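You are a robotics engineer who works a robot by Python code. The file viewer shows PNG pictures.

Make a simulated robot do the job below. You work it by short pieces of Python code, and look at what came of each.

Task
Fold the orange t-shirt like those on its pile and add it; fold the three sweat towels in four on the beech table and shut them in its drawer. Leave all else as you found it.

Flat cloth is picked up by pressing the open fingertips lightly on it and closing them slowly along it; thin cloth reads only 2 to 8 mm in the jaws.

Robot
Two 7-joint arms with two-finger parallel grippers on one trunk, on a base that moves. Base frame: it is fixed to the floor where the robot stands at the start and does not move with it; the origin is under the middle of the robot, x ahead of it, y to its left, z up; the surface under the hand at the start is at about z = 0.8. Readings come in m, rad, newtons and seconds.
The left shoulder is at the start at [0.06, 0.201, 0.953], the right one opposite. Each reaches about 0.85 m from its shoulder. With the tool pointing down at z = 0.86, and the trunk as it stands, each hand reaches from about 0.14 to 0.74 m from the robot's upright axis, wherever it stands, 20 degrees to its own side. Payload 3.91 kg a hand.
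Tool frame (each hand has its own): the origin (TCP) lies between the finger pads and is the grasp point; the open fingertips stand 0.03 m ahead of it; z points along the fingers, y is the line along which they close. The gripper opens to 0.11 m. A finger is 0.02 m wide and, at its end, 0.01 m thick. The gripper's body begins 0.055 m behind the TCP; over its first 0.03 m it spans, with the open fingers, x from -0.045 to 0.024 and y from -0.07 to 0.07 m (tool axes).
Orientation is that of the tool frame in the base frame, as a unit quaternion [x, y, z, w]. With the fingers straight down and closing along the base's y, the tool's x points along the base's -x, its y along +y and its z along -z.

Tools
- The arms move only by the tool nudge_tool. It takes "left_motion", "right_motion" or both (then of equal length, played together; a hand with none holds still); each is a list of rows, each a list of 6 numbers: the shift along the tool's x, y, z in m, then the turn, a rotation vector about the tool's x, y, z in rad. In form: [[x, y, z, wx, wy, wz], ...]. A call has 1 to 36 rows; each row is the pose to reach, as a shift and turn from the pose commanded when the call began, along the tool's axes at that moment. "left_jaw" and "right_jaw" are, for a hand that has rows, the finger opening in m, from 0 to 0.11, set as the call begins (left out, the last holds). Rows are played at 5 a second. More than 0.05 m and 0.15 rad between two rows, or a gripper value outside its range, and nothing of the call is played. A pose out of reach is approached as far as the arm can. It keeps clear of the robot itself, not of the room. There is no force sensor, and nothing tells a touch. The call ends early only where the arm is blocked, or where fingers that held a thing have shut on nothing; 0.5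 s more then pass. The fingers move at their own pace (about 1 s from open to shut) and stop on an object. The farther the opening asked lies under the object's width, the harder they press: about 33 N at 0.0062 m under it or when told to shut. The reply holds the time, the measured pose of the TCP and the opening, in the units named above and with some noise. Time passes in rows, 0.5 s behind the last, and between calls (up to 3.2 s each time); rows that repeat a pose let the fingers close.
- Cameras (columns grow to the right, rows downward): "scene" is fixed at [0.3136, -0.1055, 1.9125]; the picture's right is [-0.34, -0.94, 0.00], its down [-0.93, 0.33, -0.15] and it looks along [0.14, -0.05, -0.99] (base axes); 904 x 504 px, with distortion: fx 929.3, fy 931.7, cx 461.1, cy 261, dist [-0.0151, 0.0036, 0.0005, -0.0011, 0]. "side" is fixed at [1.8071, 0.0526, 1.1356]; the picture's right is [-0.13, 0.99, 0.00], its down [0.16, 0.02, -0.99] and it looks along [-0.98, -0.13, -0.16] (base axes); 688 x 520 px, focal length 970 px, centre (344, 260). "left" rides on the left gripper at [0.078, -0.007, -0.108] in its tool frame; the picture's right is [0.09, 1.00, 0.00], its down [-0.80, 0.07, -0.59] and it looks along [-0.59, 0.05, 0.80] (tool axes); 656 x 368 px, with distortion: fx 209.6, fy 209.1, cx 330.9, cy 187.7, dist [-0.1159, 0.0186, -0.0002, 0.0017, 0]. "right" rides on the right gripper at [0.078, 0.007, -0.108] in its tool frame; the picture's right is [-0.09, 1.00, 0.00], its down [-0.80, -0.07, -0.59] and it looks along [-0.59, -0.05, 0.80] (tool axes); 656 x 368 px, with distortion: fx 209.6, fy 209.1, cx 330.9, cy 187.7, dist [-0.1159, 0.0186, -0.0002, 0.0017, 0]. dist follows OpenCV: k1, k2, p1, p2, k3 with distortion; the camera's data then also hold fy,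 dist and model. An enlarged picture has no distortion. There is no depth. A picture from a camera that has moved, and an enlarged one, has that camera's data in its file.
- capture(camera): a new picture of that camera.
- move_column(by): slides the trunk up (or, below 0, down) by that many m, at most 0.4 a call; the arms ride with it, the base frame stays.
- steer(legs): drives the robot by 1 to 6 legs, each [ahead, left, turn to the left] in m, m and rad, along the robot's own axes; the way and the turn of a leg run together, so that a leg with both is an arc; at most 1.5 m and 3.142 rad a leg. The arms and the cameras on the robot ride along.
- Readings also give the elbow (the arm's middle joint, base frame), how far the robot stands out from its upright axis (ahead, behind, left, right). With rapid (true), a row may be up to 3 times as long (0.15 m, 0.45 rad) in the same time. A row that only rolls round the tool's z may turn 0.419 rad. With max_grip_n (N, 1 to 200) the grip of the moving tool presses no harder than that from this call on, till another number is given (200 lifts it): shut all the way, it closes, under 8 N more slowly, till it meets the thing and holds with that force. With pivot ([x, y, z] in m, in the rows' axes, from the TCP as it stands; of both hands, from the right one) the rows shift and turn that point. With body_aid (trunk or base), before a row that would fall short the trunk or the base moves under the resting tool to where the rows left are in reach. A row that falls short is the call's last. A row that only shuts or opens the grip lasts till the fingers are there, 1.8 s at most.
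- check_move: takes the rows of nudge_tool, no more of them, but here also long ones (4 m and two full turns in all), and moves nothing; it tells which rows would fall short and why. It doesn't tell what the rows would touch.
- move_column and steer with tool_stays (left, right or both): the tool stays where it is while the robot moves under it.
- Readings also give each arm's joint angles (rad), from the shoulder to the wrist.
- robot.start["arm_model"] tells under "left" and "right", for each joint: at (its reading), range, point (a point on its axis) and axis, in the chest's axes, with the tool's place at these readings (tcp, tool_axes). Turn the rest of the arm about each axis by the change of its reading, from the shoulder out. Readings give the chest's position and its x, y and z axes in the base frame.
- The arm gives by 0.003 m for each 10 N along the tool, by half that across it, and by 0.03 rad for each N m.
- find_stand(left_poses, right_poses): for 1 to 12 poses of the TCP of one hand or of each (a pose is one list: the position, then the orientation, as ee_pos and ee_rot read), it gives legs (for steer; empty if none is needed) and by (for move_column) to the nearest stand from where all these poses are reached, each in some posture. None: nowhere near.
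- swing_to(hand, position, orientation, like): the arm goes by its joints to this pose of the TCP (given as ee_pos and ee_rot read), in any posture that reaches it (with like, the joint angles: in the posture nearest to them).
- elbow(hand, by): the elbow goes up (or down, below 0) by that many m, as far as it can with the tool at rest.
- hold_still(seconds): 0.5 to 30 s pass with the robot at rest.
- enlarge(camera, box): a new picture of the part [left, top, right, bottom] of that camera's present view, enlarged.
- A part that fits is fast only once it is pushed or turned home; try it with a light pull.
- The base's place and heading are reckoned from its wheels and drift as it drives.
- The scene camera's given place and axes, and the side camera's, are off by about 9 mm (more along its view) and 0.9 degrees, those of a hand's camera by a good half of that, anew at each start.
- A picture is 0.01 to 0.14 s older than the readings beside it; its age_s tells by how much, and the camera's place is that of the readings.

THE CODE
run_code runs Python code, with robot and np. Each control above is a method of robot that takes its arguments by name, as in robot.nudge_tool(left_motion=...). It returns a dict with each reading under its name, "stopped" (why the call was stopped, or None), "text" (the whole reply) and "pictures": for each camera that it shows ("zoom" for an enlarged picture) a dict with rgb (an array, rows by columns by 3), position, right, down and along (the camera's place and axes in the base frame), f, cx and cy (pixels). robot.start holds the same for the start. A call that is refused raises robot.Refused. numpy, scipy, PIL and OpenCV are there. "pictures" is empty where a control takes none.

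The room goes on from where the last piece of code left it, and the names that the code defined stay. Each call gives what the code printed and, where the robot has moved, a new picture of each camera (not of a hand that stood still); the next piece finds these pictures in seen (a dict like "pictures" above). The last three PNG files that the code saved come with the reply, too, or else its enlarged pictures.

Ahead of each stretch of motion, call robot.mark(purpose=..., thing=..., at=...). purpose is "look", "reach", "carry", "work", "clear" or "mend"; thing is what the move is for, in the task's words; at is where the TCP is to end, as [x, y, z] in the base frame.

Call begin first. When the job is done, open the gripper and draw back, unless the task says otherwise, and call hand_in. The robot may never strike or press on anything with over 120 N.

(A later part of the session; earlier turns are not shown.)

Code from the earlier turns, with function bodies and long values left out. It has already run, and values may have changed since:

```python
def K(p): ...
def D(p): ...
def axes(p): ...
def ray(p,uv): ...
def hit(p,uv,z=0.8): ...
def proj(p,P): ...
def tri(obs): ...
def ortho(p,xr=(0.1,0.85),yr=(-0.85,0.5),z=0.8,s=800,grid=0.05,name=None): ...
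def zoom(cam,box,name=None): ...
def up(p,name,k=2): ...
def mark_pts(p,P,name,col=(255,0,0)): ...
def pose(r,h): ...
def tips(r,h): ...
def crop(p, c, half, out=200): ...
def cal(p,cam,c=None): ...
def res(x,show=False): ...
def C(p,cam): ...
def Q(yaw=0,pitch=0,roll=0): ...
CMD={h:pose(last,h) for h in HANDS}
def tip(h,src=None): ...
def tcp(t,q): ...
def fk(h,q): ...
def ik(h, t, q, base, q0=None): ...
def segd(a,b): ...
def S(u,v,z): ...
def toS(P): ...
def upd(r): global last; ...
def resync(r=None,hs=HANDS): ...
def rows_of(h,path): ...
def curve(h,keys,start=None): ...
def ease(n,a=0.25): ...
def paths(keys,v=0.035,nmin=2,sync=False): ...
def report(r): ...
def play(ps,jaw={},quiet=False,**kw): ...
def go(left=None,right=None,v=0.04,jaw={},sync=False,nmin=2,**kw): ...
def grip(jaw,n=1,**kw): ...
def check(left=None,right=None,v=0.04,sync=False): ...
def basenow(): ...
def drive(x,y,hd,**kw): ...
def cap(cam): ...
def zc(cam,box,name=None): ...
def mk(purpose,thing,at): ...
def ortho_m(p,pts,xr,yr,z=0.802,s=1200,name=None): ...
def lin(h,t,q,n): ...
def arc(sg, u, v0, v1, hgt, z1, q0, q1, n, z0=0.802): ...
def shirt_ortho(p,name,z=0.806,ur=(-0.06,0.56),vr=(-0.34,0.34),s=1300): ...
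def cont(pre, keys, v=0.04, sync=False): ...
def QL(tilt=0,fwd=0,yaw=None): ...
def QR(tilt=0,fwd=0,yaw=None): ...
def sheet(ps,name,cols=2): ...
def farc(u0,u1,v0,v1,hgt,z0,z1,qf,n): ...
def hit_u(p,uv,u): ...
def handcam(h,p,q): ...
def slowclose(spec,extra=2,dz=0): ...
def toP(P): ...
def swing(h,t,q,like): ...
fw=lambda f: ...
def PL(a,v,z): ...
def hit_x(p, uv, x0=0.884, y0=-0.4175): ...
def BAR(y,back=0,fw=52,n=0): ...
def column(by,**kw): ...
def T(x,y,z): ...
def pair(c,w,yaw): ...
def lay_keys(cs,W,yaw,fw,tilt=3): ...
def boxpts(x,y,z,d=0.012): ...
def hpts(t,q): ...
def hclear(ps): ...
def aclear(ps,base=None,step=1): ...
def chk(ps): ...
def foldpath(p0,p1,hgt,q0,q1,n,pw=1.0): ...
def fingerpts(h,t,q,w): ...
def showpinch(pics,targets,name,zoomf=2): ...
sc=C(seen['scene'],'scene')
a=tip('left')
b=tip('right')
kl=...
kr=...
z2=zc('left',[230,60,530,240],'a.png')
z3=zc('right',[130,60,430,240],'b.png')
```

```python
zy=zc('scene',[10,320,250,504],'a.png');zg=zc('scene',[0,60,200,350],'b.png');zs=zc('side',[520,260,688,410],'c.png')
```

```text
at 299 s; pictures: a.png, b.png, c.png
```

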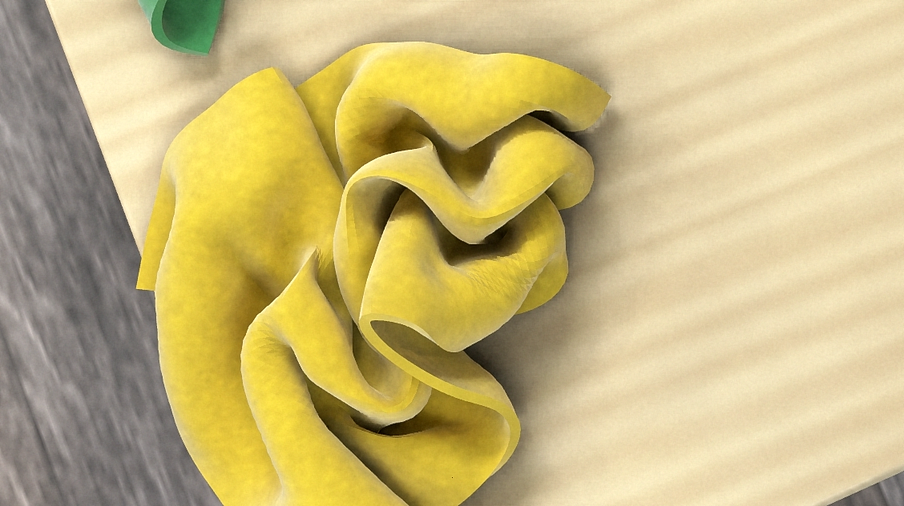

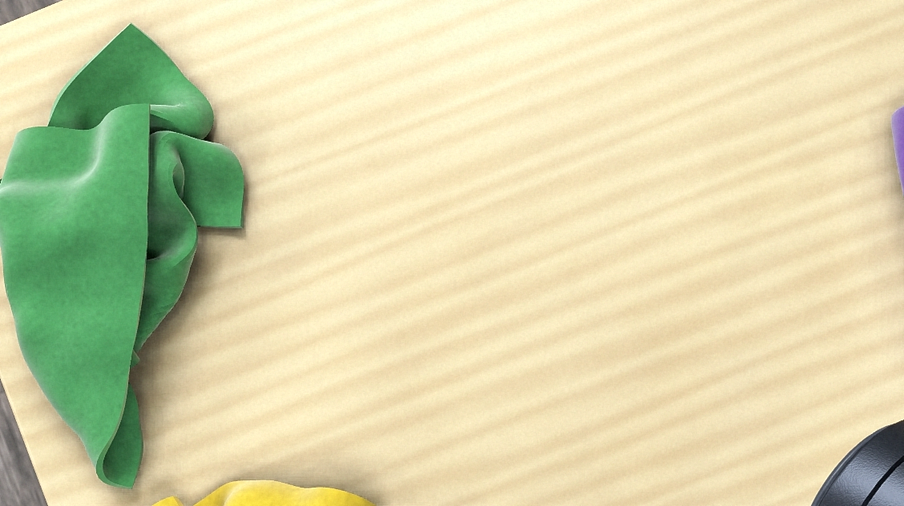

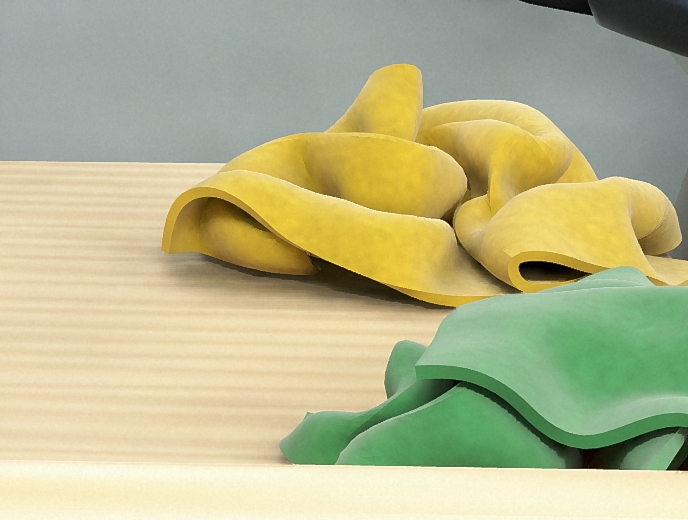

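```python
print('Y2',tri([(zy,(608,100)),(zs,(166,252))]))
print('Y loop',tri([(zy,(275,68)),(zs,(512,262))]))
print('Y1',hit(zy,[(137,290)],0.805),hit(zy,[(175,150)],0.805))
print('Y top',tri([(zy,(365,320)),(zs,(400,68))]))
print('G2',tri([(zg,(150,104)),(zs,(416,370))]))
print('G3',tri([(zg,(243,228)),(zs,(280,446))]))
print('G1',hit(zg,[(130,24)],0.805),'G4',hit(zg,[(133,488)],0.805),hit(zg,[(100,470)],0.83))
sc=cap('scene');ortho(sc,(0.26,0.9),(0.1,0.45),0.82,1500,0.02,'a.png')
zy2=zc('scene',[20,325,130,440],'b.png');zs2=zc('side',[600,280,688,350],'c.png')
```

```text
Y2 (array([0.4538, 0.1483, 0.8044]), [array([ 1. , -0.2]), array([1., 0.])])
Y loop (array([0.5129, 0.2737, 0.8188]), [array([ 1., -0.]), array([ 0.9, -0. ])])
Y1 [[0.4452 0.3609 0.805 ]] [[0.4965 0.3291 0.805 ]]
Y top (array([0.3945, 0.2477, 0.8716]), [array([ 7.2, -1.7]), array([ 6.5, -1.7])])
G2 (array([0.7673, 0.2029, 0.8467]), [array([ 1.7, -0.2]), array([ 3.4, -0.6])])
G3 (array([0.6806, 0.1771, 0.7956]), [array([ 9., -2.]), array([18.1, -3.6])])
G1 [[0.8465 0.213  0.805 ]] G4 [[0.531  0.3036 0.805 ]] [[0.5448 0.3115 0.83  ]]
at 299 s; pictures: a.png, b.png, c.png
```

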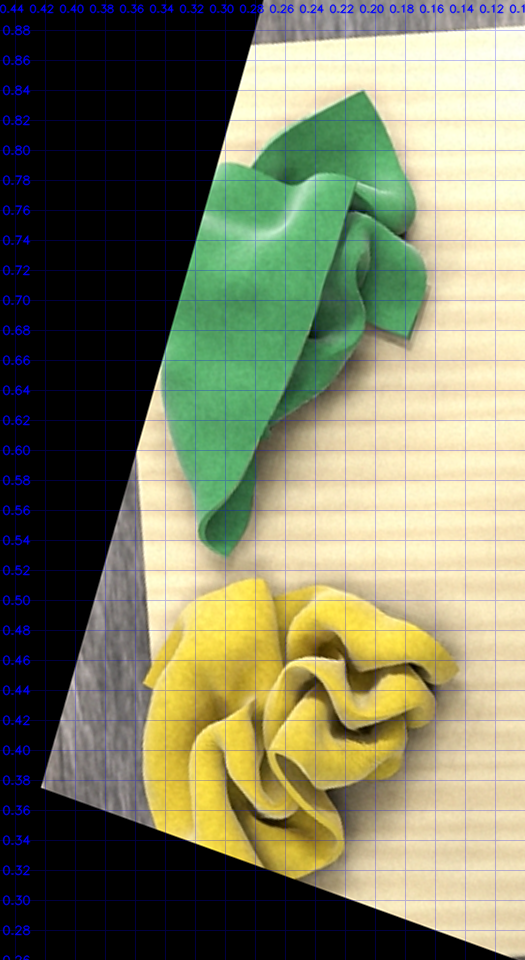

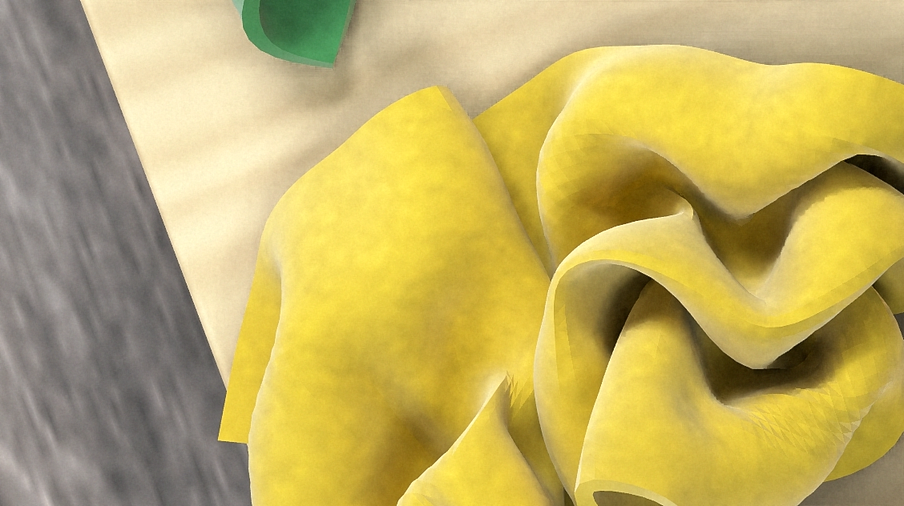

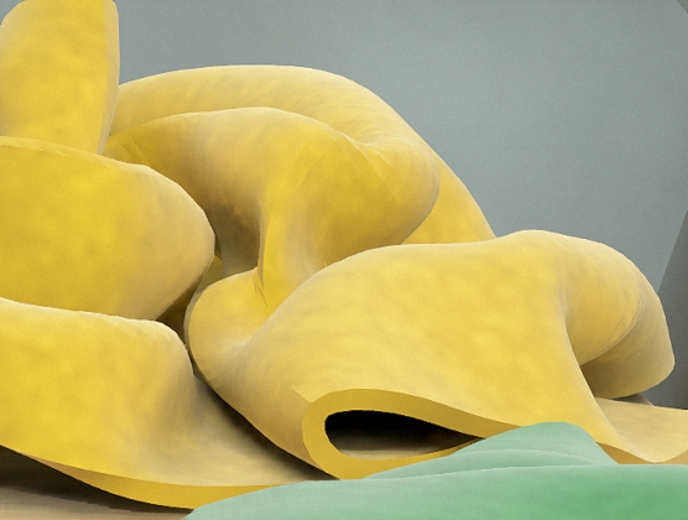

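```python
mk('reach','sweat towels',tip('left')+[-0.012,0.24,0])
drive(0.005,0.06,0.058)
```

```text
left tip [ 0.3975 -0.1611  0.8661] err mm [0. 0. 0.] rot err 0.000 jaw 0.0403 q [-0.803, 1.309, 0.257, 1.19, -0.646, 1.031, 1.309]
  right tip [ 0.5635 -0.176   0.8697] err mm [0. 0. 0.] rot err 0.000 jaw 0.0361 q [0.675, 1.127, 1.014, 1.344, -1.185, 1.377, -2.513]
  t 301.2 base [0.0021, 0.0552, 0.051] chest z 1.1018 stopped None
at 301 s; pictures: scene, right, left, side
```

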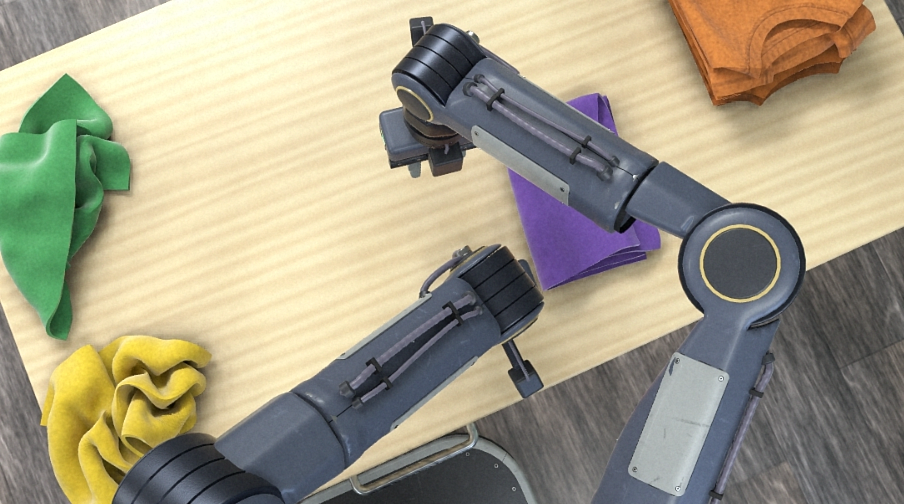

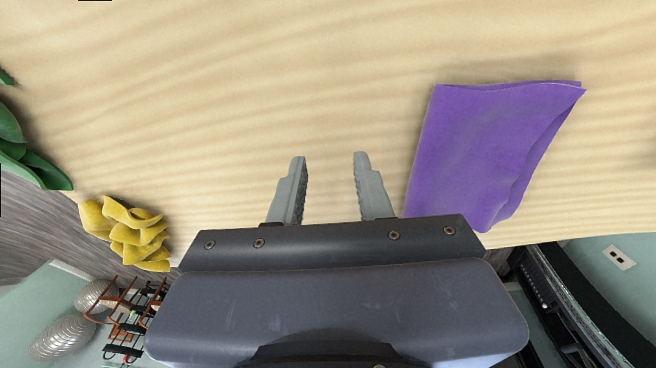

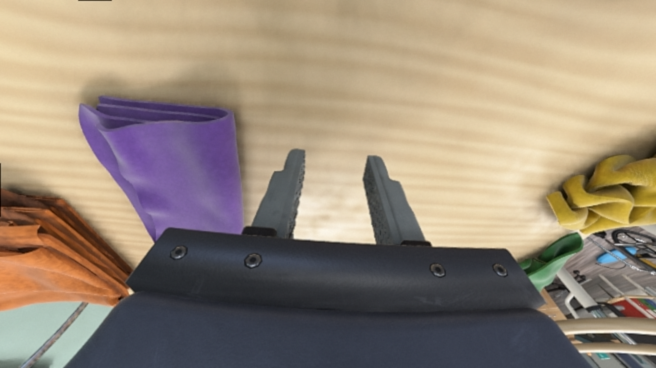

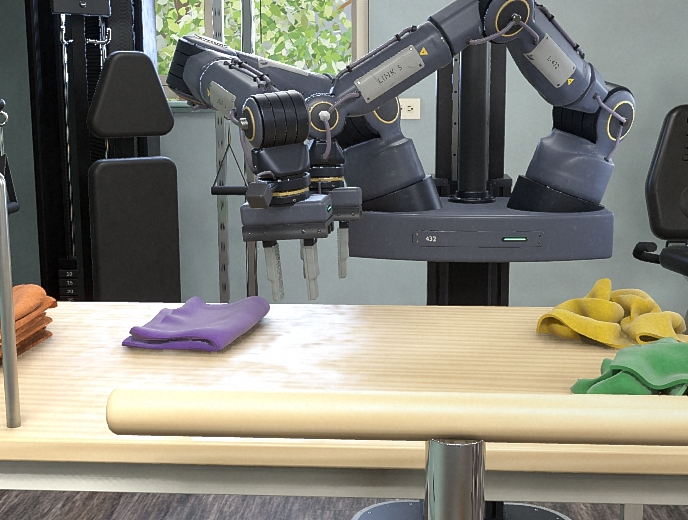

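```python
zl=zc('left',[530,135,656,250],'a.png');zr=zc('right',[60,180,190,285],'b.png');zp=zc('scene',[490,80,690,300],'c.png')
```

```text
at 301 s; pictures: a.png, b.png, c.png
```

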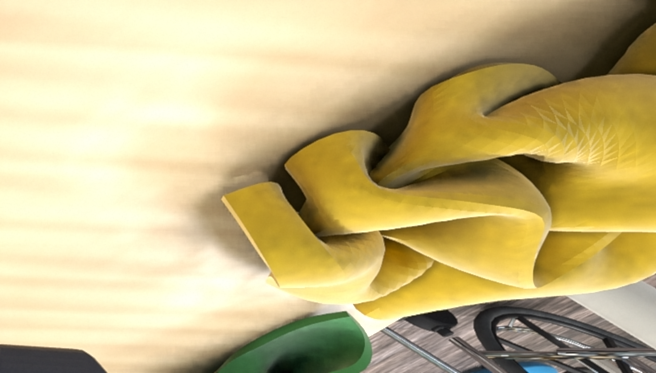

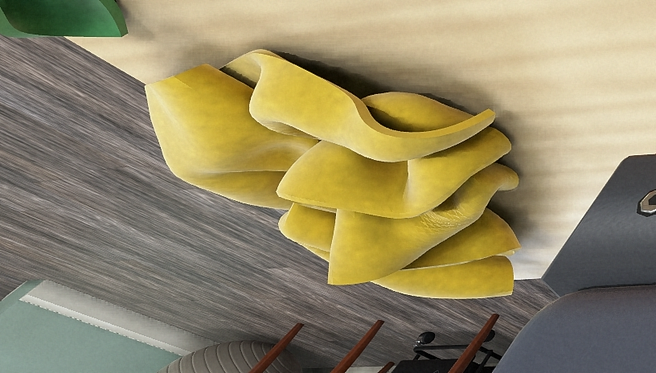

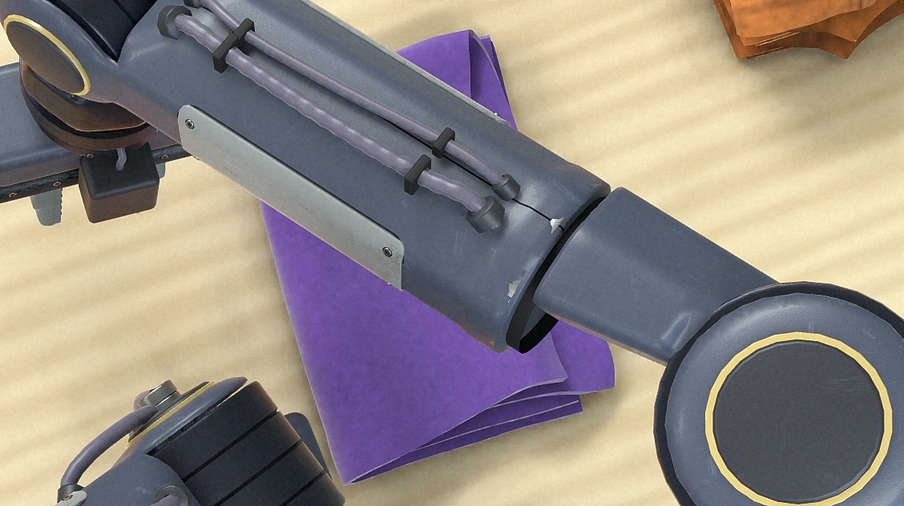

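```python
kl=[(T(0.42,0.05,0.94),Q(-10,3,0)),(T(0.455,0.25,0.945),Q(-25,0,-3)),(T(0.478,0.352,0.89),Q(-32,0,-8))]
kr=[(T(0.54,-0.06,0.90),Q(115,0,0)),(T(0.49,0.07,0.90),Q(55,0,2)),(T(0.464,0.152,0.875),Q(15,0,5))]
A=paths({'left':kl,'right':kr},0.045,2,True)
print(hclear(A));aclear(A,step=5);chk(A)
```

```text
[0.043 0.041 0.039 0.036 0.033 0.03  0.028 0.026 0.025 0.024 0.023 0.022 0.022 0.022 0.024 0.025 0.027 0.03  0.034 0.039 0.044 0.048 0.052 0.055 0.057]
[(0, np.float64(0.137), np.float64(0.0)), (5, np.float64(0.165), np.float64(0.0)), (10, np.float64(0.166), np.float64(0.0)), (15, np.float64(0.18), np.float64(0.0)), (20, np.float64(0.201), np.float64(0.0)), (24, np.float64(0.207), np.float64(0.0))]
{'left': array([ 0.44,  0.75,  0.38,  1.56, -0.6 ,  1.01, -0.38]), 'right': array([-0.15,  1.15,  0.6 ,  1.46, -0.94,  1.04,  0.94])}
25 rows every row is in reach
at 301 s; pictures: scene, side
```

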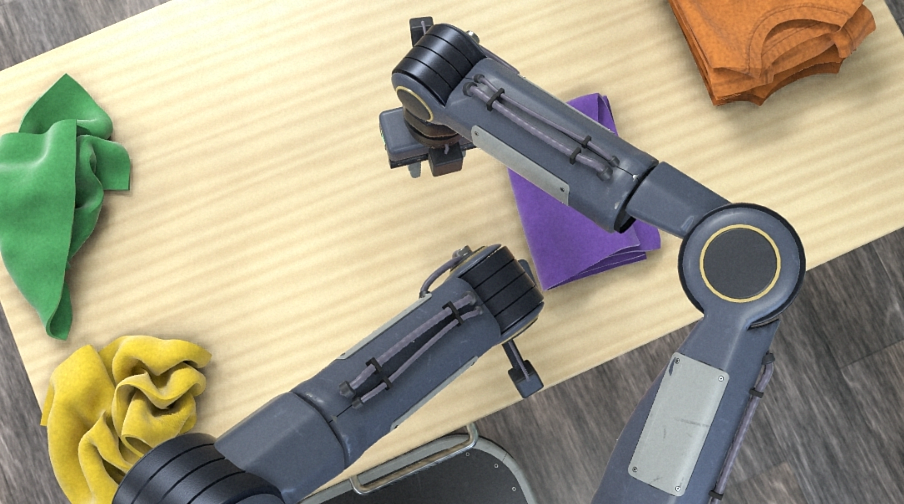

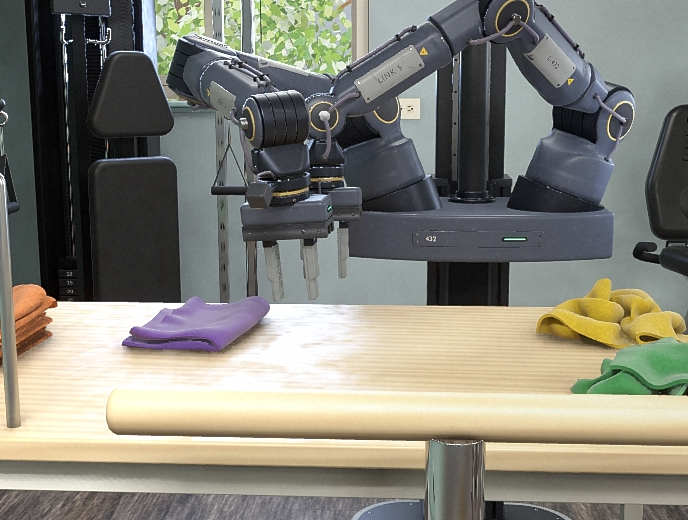

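```python
A={**paths({'left':kl},0.04,2),**paths({'right':kr},0.045,2)}
print(len(A['left']),len(A['right']),hclear(A))
mk('reach','sweat towels',kl[-1][0])
play(A,{'left':0.04,'right':0.04})
zl=zc('left',[220,40,440,200],'a.png');zr=zc('right',[220,40,440,200],'b.png')
```

```text
18 25 [0.044 0.042 0.042 0.044 0.048 0.051 0.053 0.057 0.064 0.073 0.086 0.098 0.111 0.125 0.135 0.141 0.138 0.128 0.109 0.093 0.081 0.072 0.065 0.06  0.057]
  left tip [0.4791 0.3525 0.8888] err mm [ 1.   0.7 -1.2] rot err 0.006 jaw 0.0403 q [0.449, 0.74, 0.393, 1.581, -0.606, 0.998, -0.375]
  right tip [0.4644 0.1526 0.8753] err mm [0.4 0.7 0.3] rot err 0.006 jaw 0.04 q [-0.138, 1.145, 0.627, 1.48, -0.963, 1.051, 0.956]
  t 307.2 base [0.0022, 0.0551, 0.051] chest z 1.1015 stopped None
at 307 s; pictures: scene, right, left, side, a.png, b.png
```

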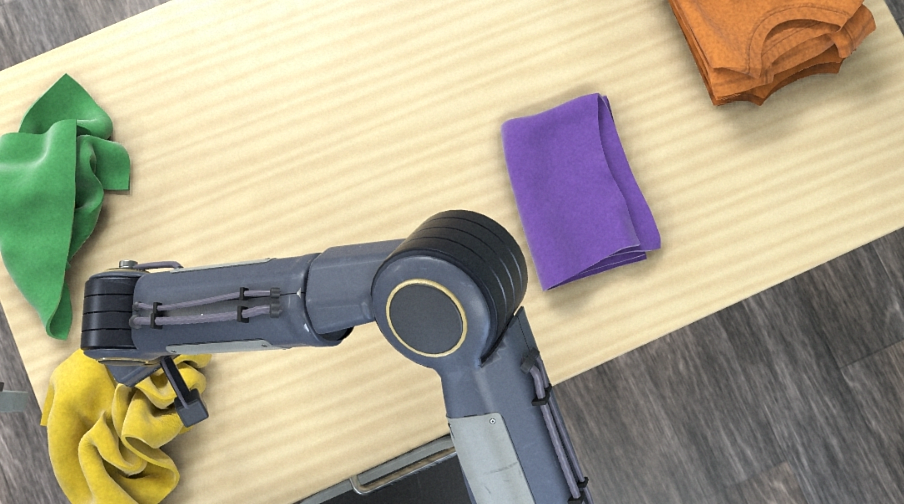

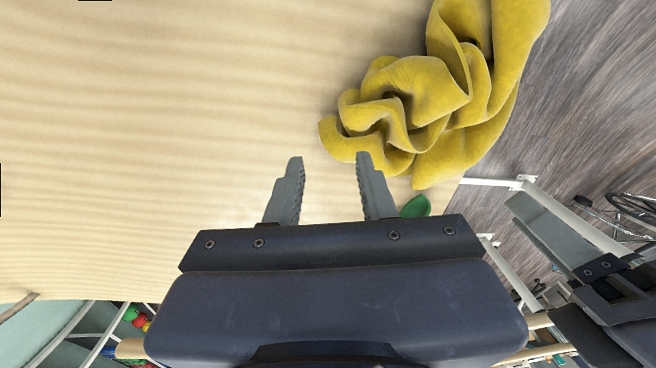

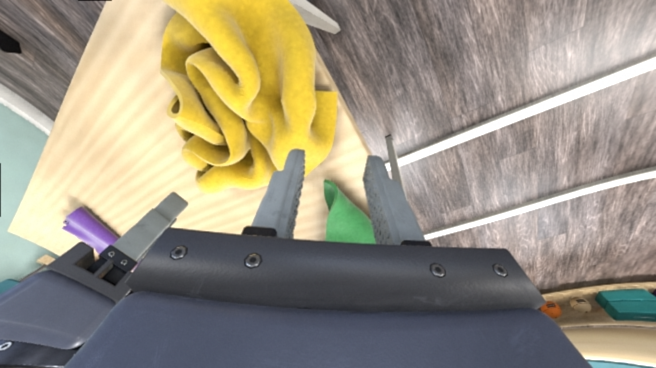

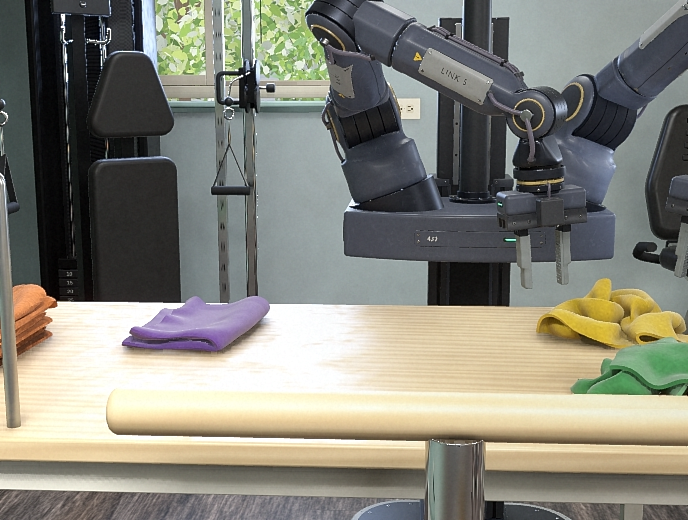

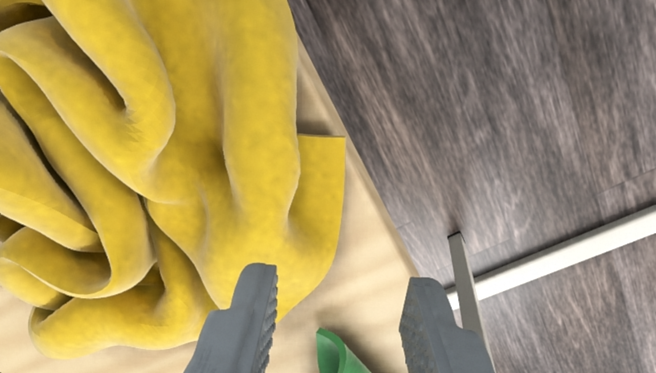

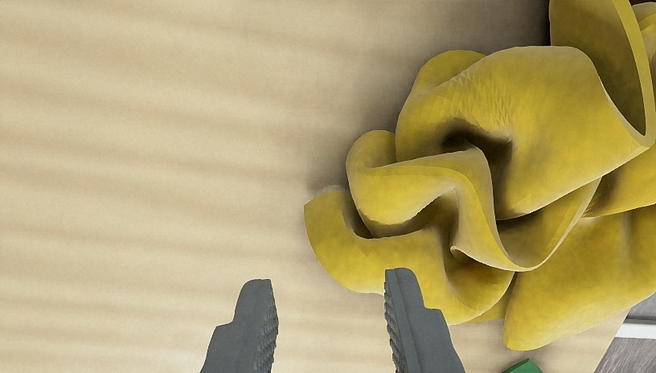

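```python
print('Y1',hit(zl,[(346,137),(343,200),(335,258),(300,300),(300,135)],0.805))
for z in(0.82,0.83,0.84): print('bulge',z,hit(zl,[(297,100),(298,170),(288,225)],z).round(3).tolist())
print('scene bulge',hit(zy,[(157,290),(165,240),(175,185)],0.83).round(3).tolist())
print('green tip',hit(zl,[(319,330)],0.805),hit(zg,[(133,488)],0.805))
print('Y2',hit(zr,[(304,205),(340,187)],0.805),hit(zr,[(318,255),(345,285),(380,293)],0.825),hit(zr,[(360,232),(400,232)],0.83),hit(zr,[(352,150),(355,200)],0.815))
L=cap('left');Rr=cap('right')
o1=ortho(L,(0.38,0.56),(0.26,0.42),0.805,3500,0.02);o2=ortho(Rr,(0.38,0.56),(0.10,0.26),0.815,3500,0.02);sheet([o1,o2],'a.png')
o3=ortho(zy,(0.38,0.56),(0.26,0.42),0.805,3500,0.02);o4=ortho(zy,(0.38,0.56),(0.10,0.26),0.815,3500,0.02);sheet([o3,o4],'b.png')
```

```text
Y1 [[0.4464 0.3594 0.805 ]
 [0.4705 0.3461 0.805 ]
 [0.4956 0.3293 0.805 ]
 [0.5103 0.2999 0.805 ]
 [0.4368 0.3412 0.805 ]]
bulge 0.82 [[0.424, 0.35, 0.82], [0.447, 0.338, 0.82], [0.467, 0.321, 0.82]]
bulge 0.83 [[0.424, 0.353, 0.83], [0.446, 0.341, 0.83], [0.465, 0.325, 0.83]]
bulge 0.84 [[0.424, 0.355, 0.84], [0.445, 0.344, 0.84], [0.462, 0.329, 0.84]]
scene bulge [[0.439, 0.342, 0.83], [0.458, 0.334, 0.83], [0.478, 0.323, 0.83]]
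green tip [[0.532  0.3006 0.805 ]] [[0.531  0.3036 0.805 ]]
Y2 [[0.4543 0.1439 0.805 ]
 [0.4432 0.1596 0.805 ]] [[0.4702 0.152  0.825 ]
 [0.4842 0.1678 0.825 ]
 [0.4863 0.1863 0.825 ]] [[0.4546 0.1683 0.83  ]
 [0.452  0.1863 0.83  ]] [[0.4243 0.1603 0.815 ]
 [0.4453 0.166  0.815 ]]
at 307 s; pictures: a.png, b.png
```

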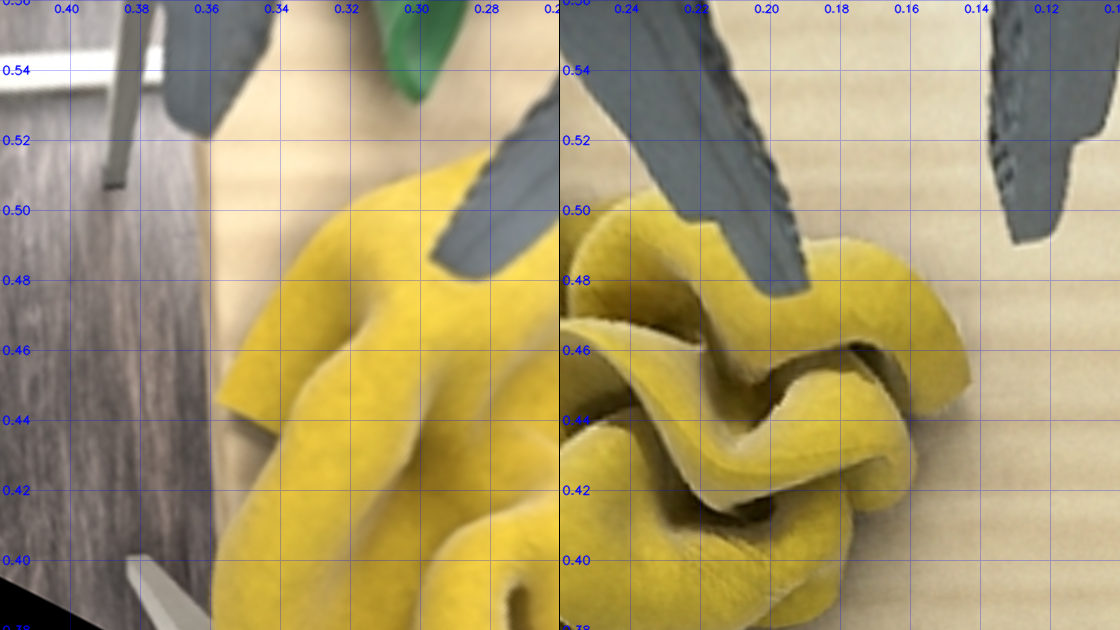

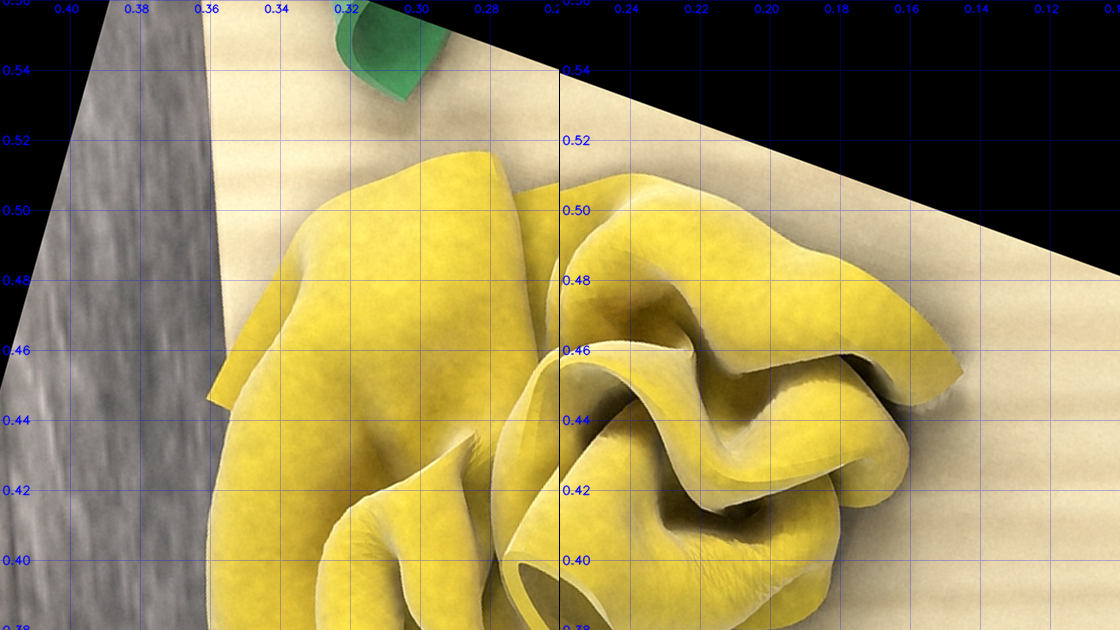

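```python
nL=T(0.522,0.853,0);E=T(0.4677,0.3463,0)
qL=Q(-31.5,0,-9)
dR=T(0.47,0.883,0);I=T(0.462,0.163,0);qR=Q(-28,0,5)
kl=[(E+nL*0.016+[0,0,0.845],qL),(E+nL*0.010+[0,0,0.822],qL),(E-nL*0.006+[0,0,0.813],qL),(E-nL*0.009+[0,0,0.8025],qL)]
kr=[(I-dR*0.018+[0,0,0.85],Q(-22,0,5)),(I-dR*0.018+[0,0,0.83],qR),(I-dR*0.018+[0,0,0.8008],qR)]
A=paths({'left':kl,'right':kr},0.016,2,False)
print(len(A['left']),hclear(A))
mk('reach','sweat towels',kl[-1][0])
play(A,{'left':0.034,'right':0.036})
zl=zc('left',[230,80,430,220],'a.png');zr=zc('right',[230,80,430,220],'b.png');zs=zc('side',[500,270,688,380],'c.png')
```

```text
17 [0.059 0.062 0.065 0.069 0.074 0.078 0.081 0.083 0.084 0.083 0.08  0.075 0.065 0.059 0.056 0.055 0.055]
  left tip [0.4635 0.3393 0.8042] err mm [0.3 0.7 1.7] rot err 0.007 jaw 0.0341 q [0.443, 0.895, 0.302, 1.63, -0.684, 0.792, -0.311]
  right tip [0.4538 0.1488 0.8052] err mm [0.2 1.5 4.4] rot err 0.006 jaw 0.0361 q [-0.236, 1.197, 0.386, 1.567, -1.011, 0.763, 1.806]
  t 310.8 base [0.0022, 0.0552, 0.051] chest z 1.1032 stopped None
at 311 s; pictures: scene, right, left, side, a.png, b.png, c.png
```

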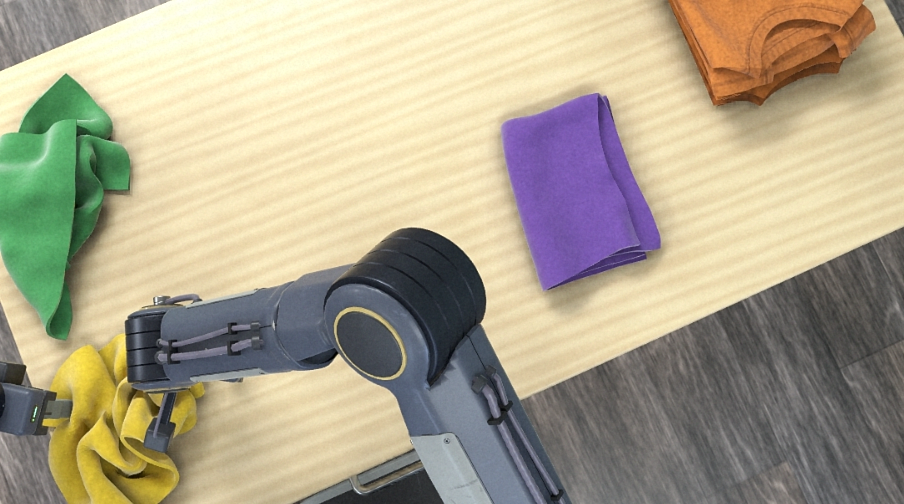

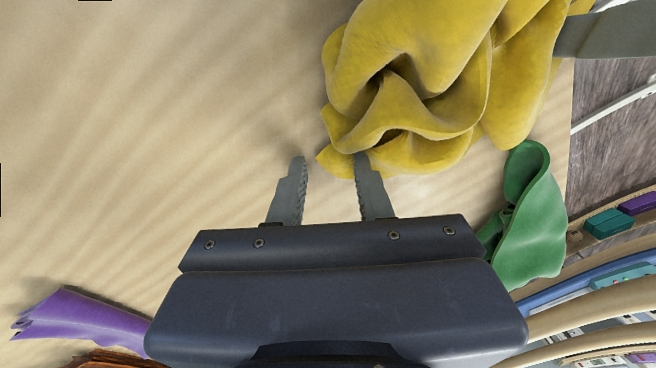

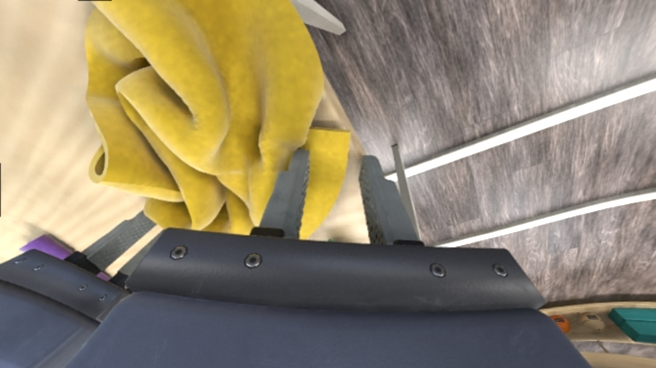

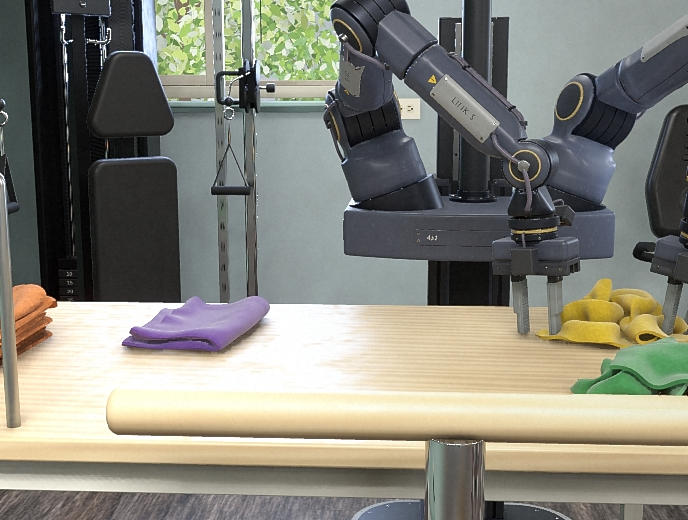

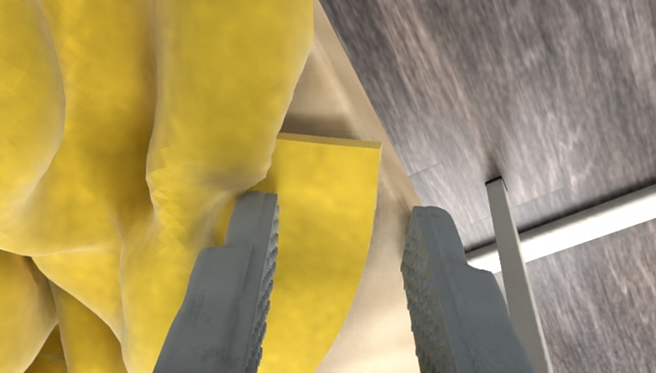

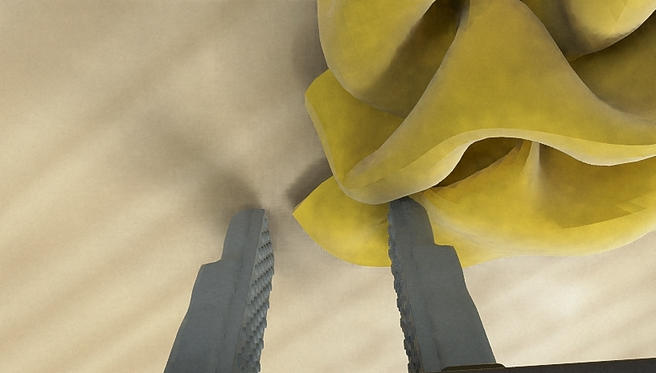

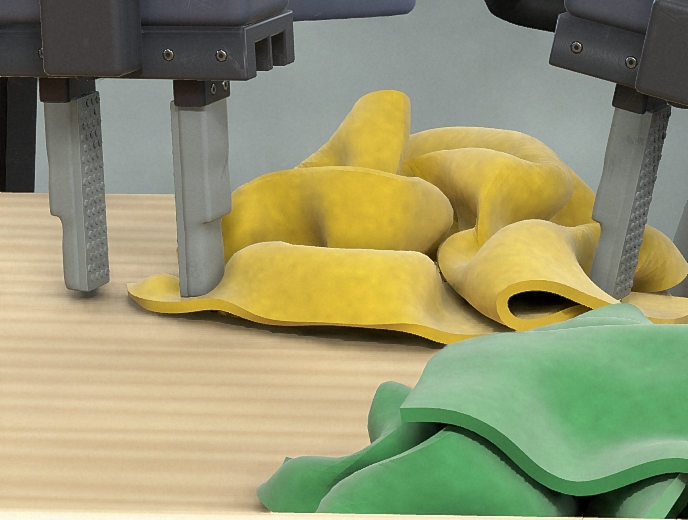

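```python
slowclose({'left':(-nL*0.013+[0,0,0.0005],0.031),'right':(dR*0.014+[0,0,0.001],0.033)})
zl=zc('left',[230,80,430,220],'a.png');zr=zc('right',[230,80,430,220],'b.png');zs=zc('side',[500,270,688,380],'c.png')
```

```text
left tip [0.4577 0.3281 0.804 ] err mm [1.4 0.8 1. ] rot err 0.007 jaw 0.0121 q [0.426, 0.89, 0.297, 1.66, -0.682, 0.777, -0.284]
  right tip [0.4604 0.1598 0.8063] err mm [0.3 0.2 4.5] rot err 0.004 jaw 0.0051 q [-0.25, 1.222, 0.398, 1.508, -0.984, 0.799, 1.777]
  t 315.8 base [0.0022, 0.0552, 0.051] chest z 1.1027 stopped None
at 316 s; pictures: scene, right, left, side, a.png, b.png, c.png
```

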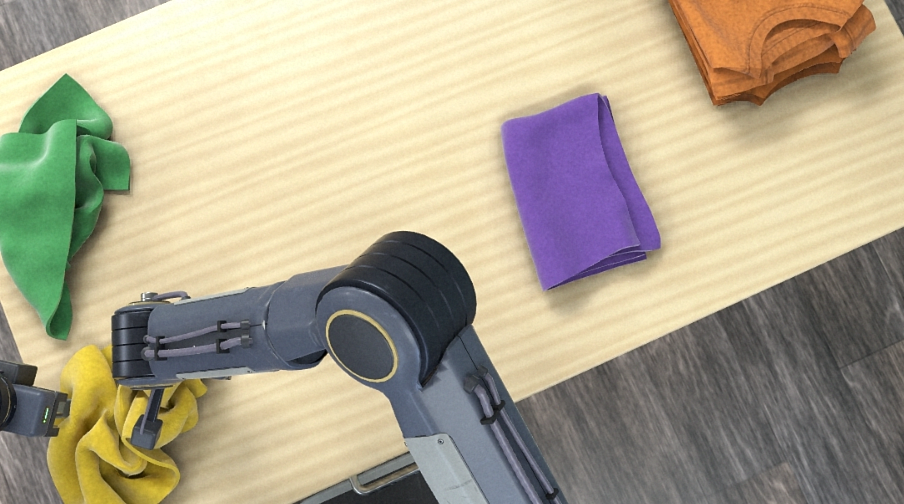

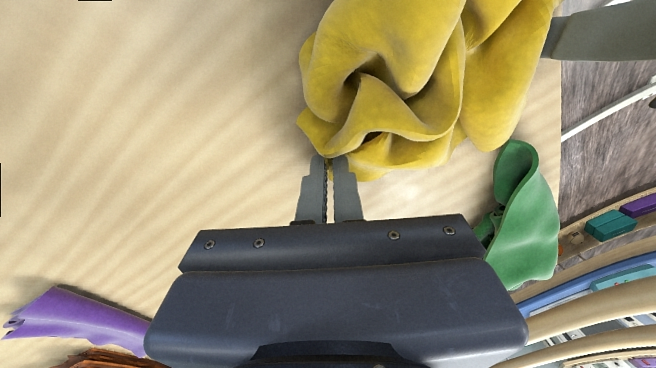

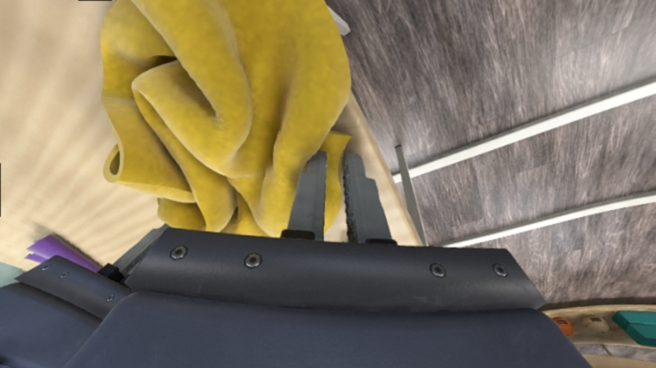

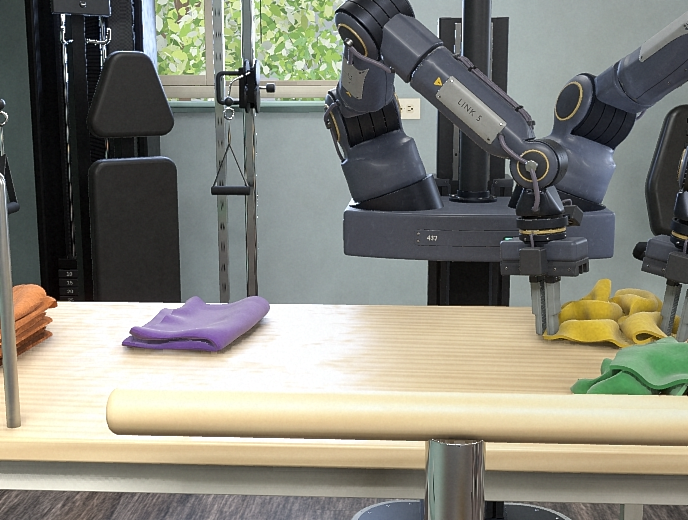

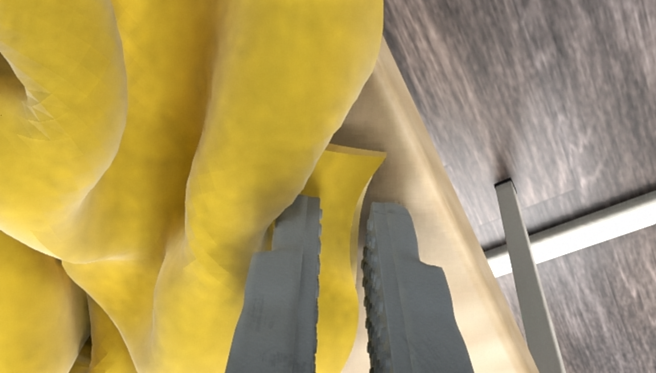

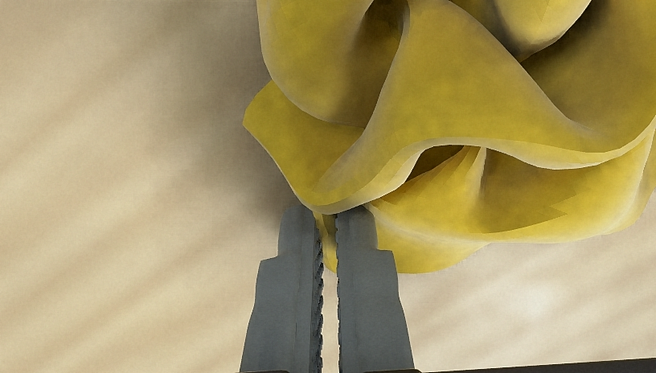

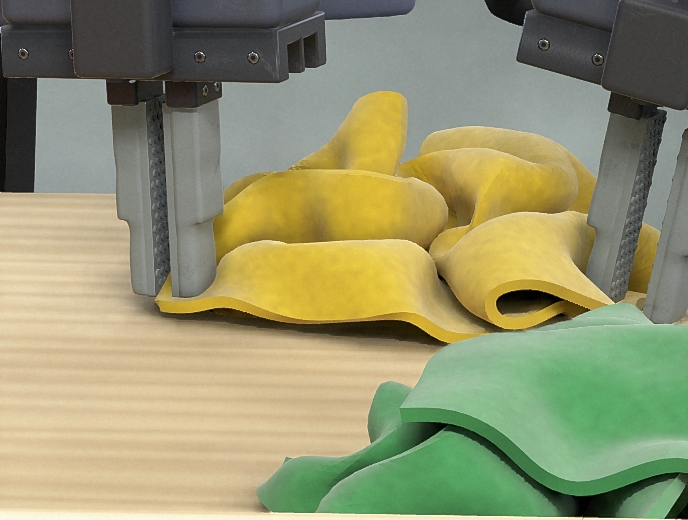

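```python
a=tip('left');qL2=Q(-31.5,0,-2.5)
mk('mend','sweat towels',a-nL*0.010)
kl=[(a-nL*0.002+[0,0,0.008],Q(-31.5,0,-8)),(a-nL*0.008+[0,0,0.011],Q(-31.5,0,-6)),(a-nL*0.010+[0,0,0.008],Q(-31.5,0,-4)),(np.r_[(a-nL*0.010)[:2],0.8003],qL2)]
go(left=kl,v=0.008,jaw={'left':0.036},max_grip_n=30)
zl=zc('left',[230,80,430,220],'a.png')
```

```text
left tip [0.4521 0.3188 0.8048] err mm [1.1 0.1 4.5] rot err 0.010 jaw 0.0361 q [0.307, 0.855, 0.201, 1.759, -0.791, 0.667, -0.115]
  right tip [0.4604 0.1599 0.8063] err mm [0.3 0.3 4.5] rot err 0.004 jaw 0.0051 q [-0.251, 1.222, 0.396, 1.508, -0.986, 0.798, 1.778]
  t 317.1 base [0.0022, 0.0551, 0.051] chest z 1.103 stopped None
at 317 s; pictures: scene, left, side, a.png
```

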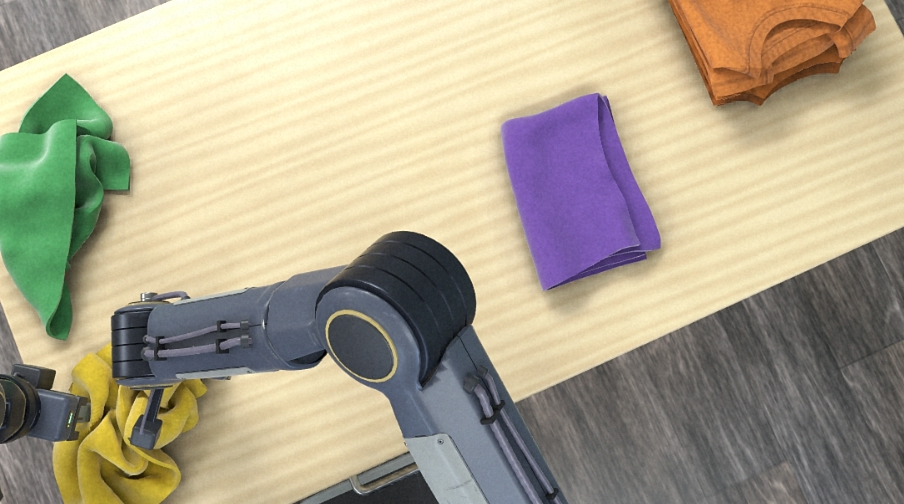

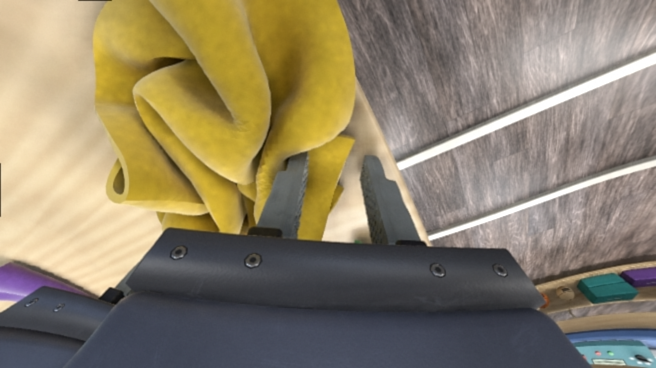

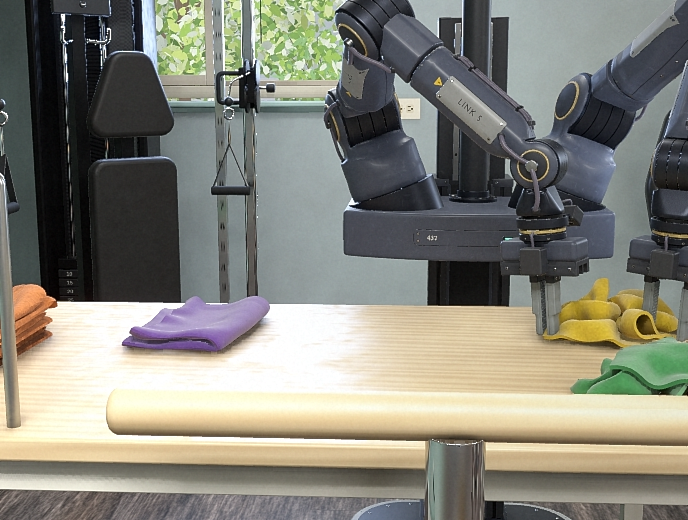

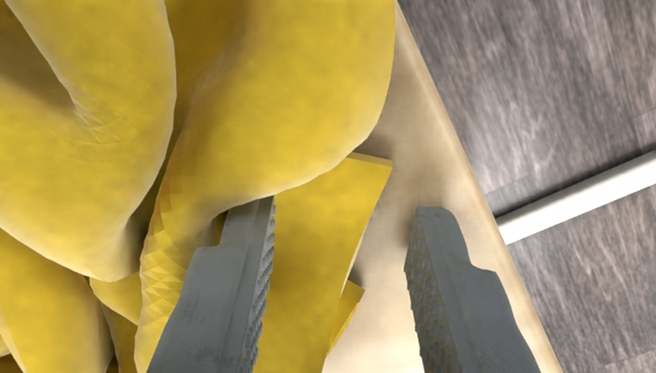

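```python
zl=zc('left',[295,130,385,235],'a.png');zs=zc('side',[600,295,688,355],'b.png');zr=zc('right',[430,40,590,190],'c.png')
print(hit(zl,[(328,184)],0.805))
```

```text
[[0.4669 0.316  0.805 ]]
at 317 s; pictures: a.png, b.png, c.png
```

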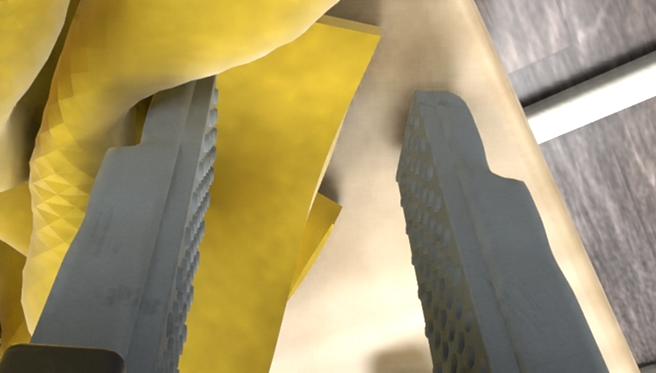

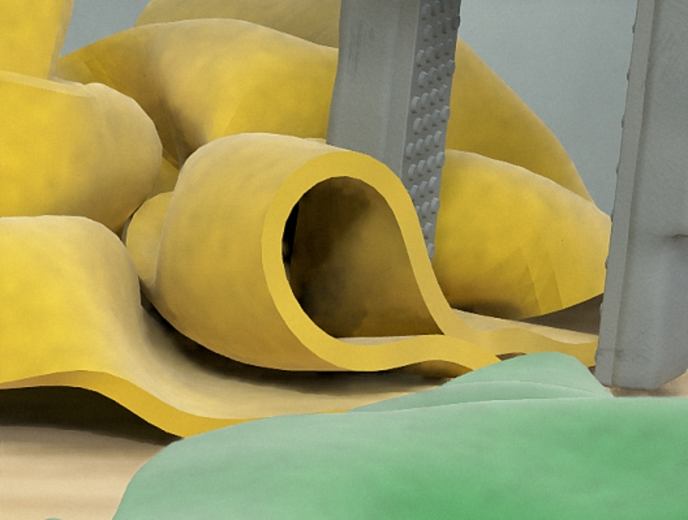

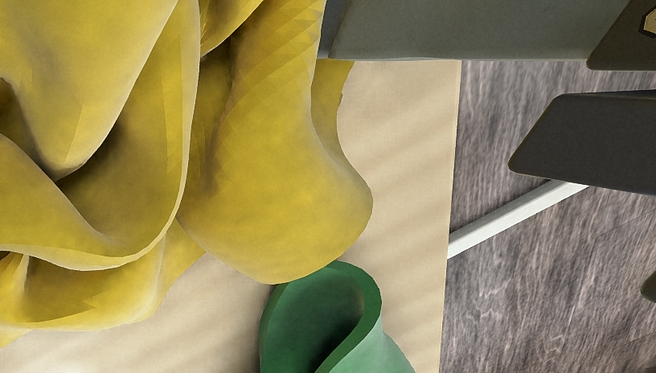

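```python
mk('mend','sweat towels',tip('left')-nL*0.013)
slowclose({'left':(-nL*0.013+[0,0,0.0005],0.033)})
zl=zc('left',[280,110,400,220],'a.png');zs=zc('side',[600,295,688,355],'b.png')
```

```text
left tip [0.4469 0.3094 0.8056] err mm [2.5 1.6 4.8] rot err 0.008 jaw 0.0075 q [0.284, 0.845, 0.197, 1.794, -0.815, 0.648, -0.061]
  right tip [0.4604 0.1599 0.8063] err mm [0.3 0.3 4.5] rot err 0.004 jaw 0.0051 q [-0.251, 1.22, 0.398, 1.508, -0.983, 0.801, 1.777]
  t 322.0 base [0.0022, 0.0551, 0.051] chest z 1.1015 stopped None
at 322 s; pictures: scene, left, side, a.png, b.png
```

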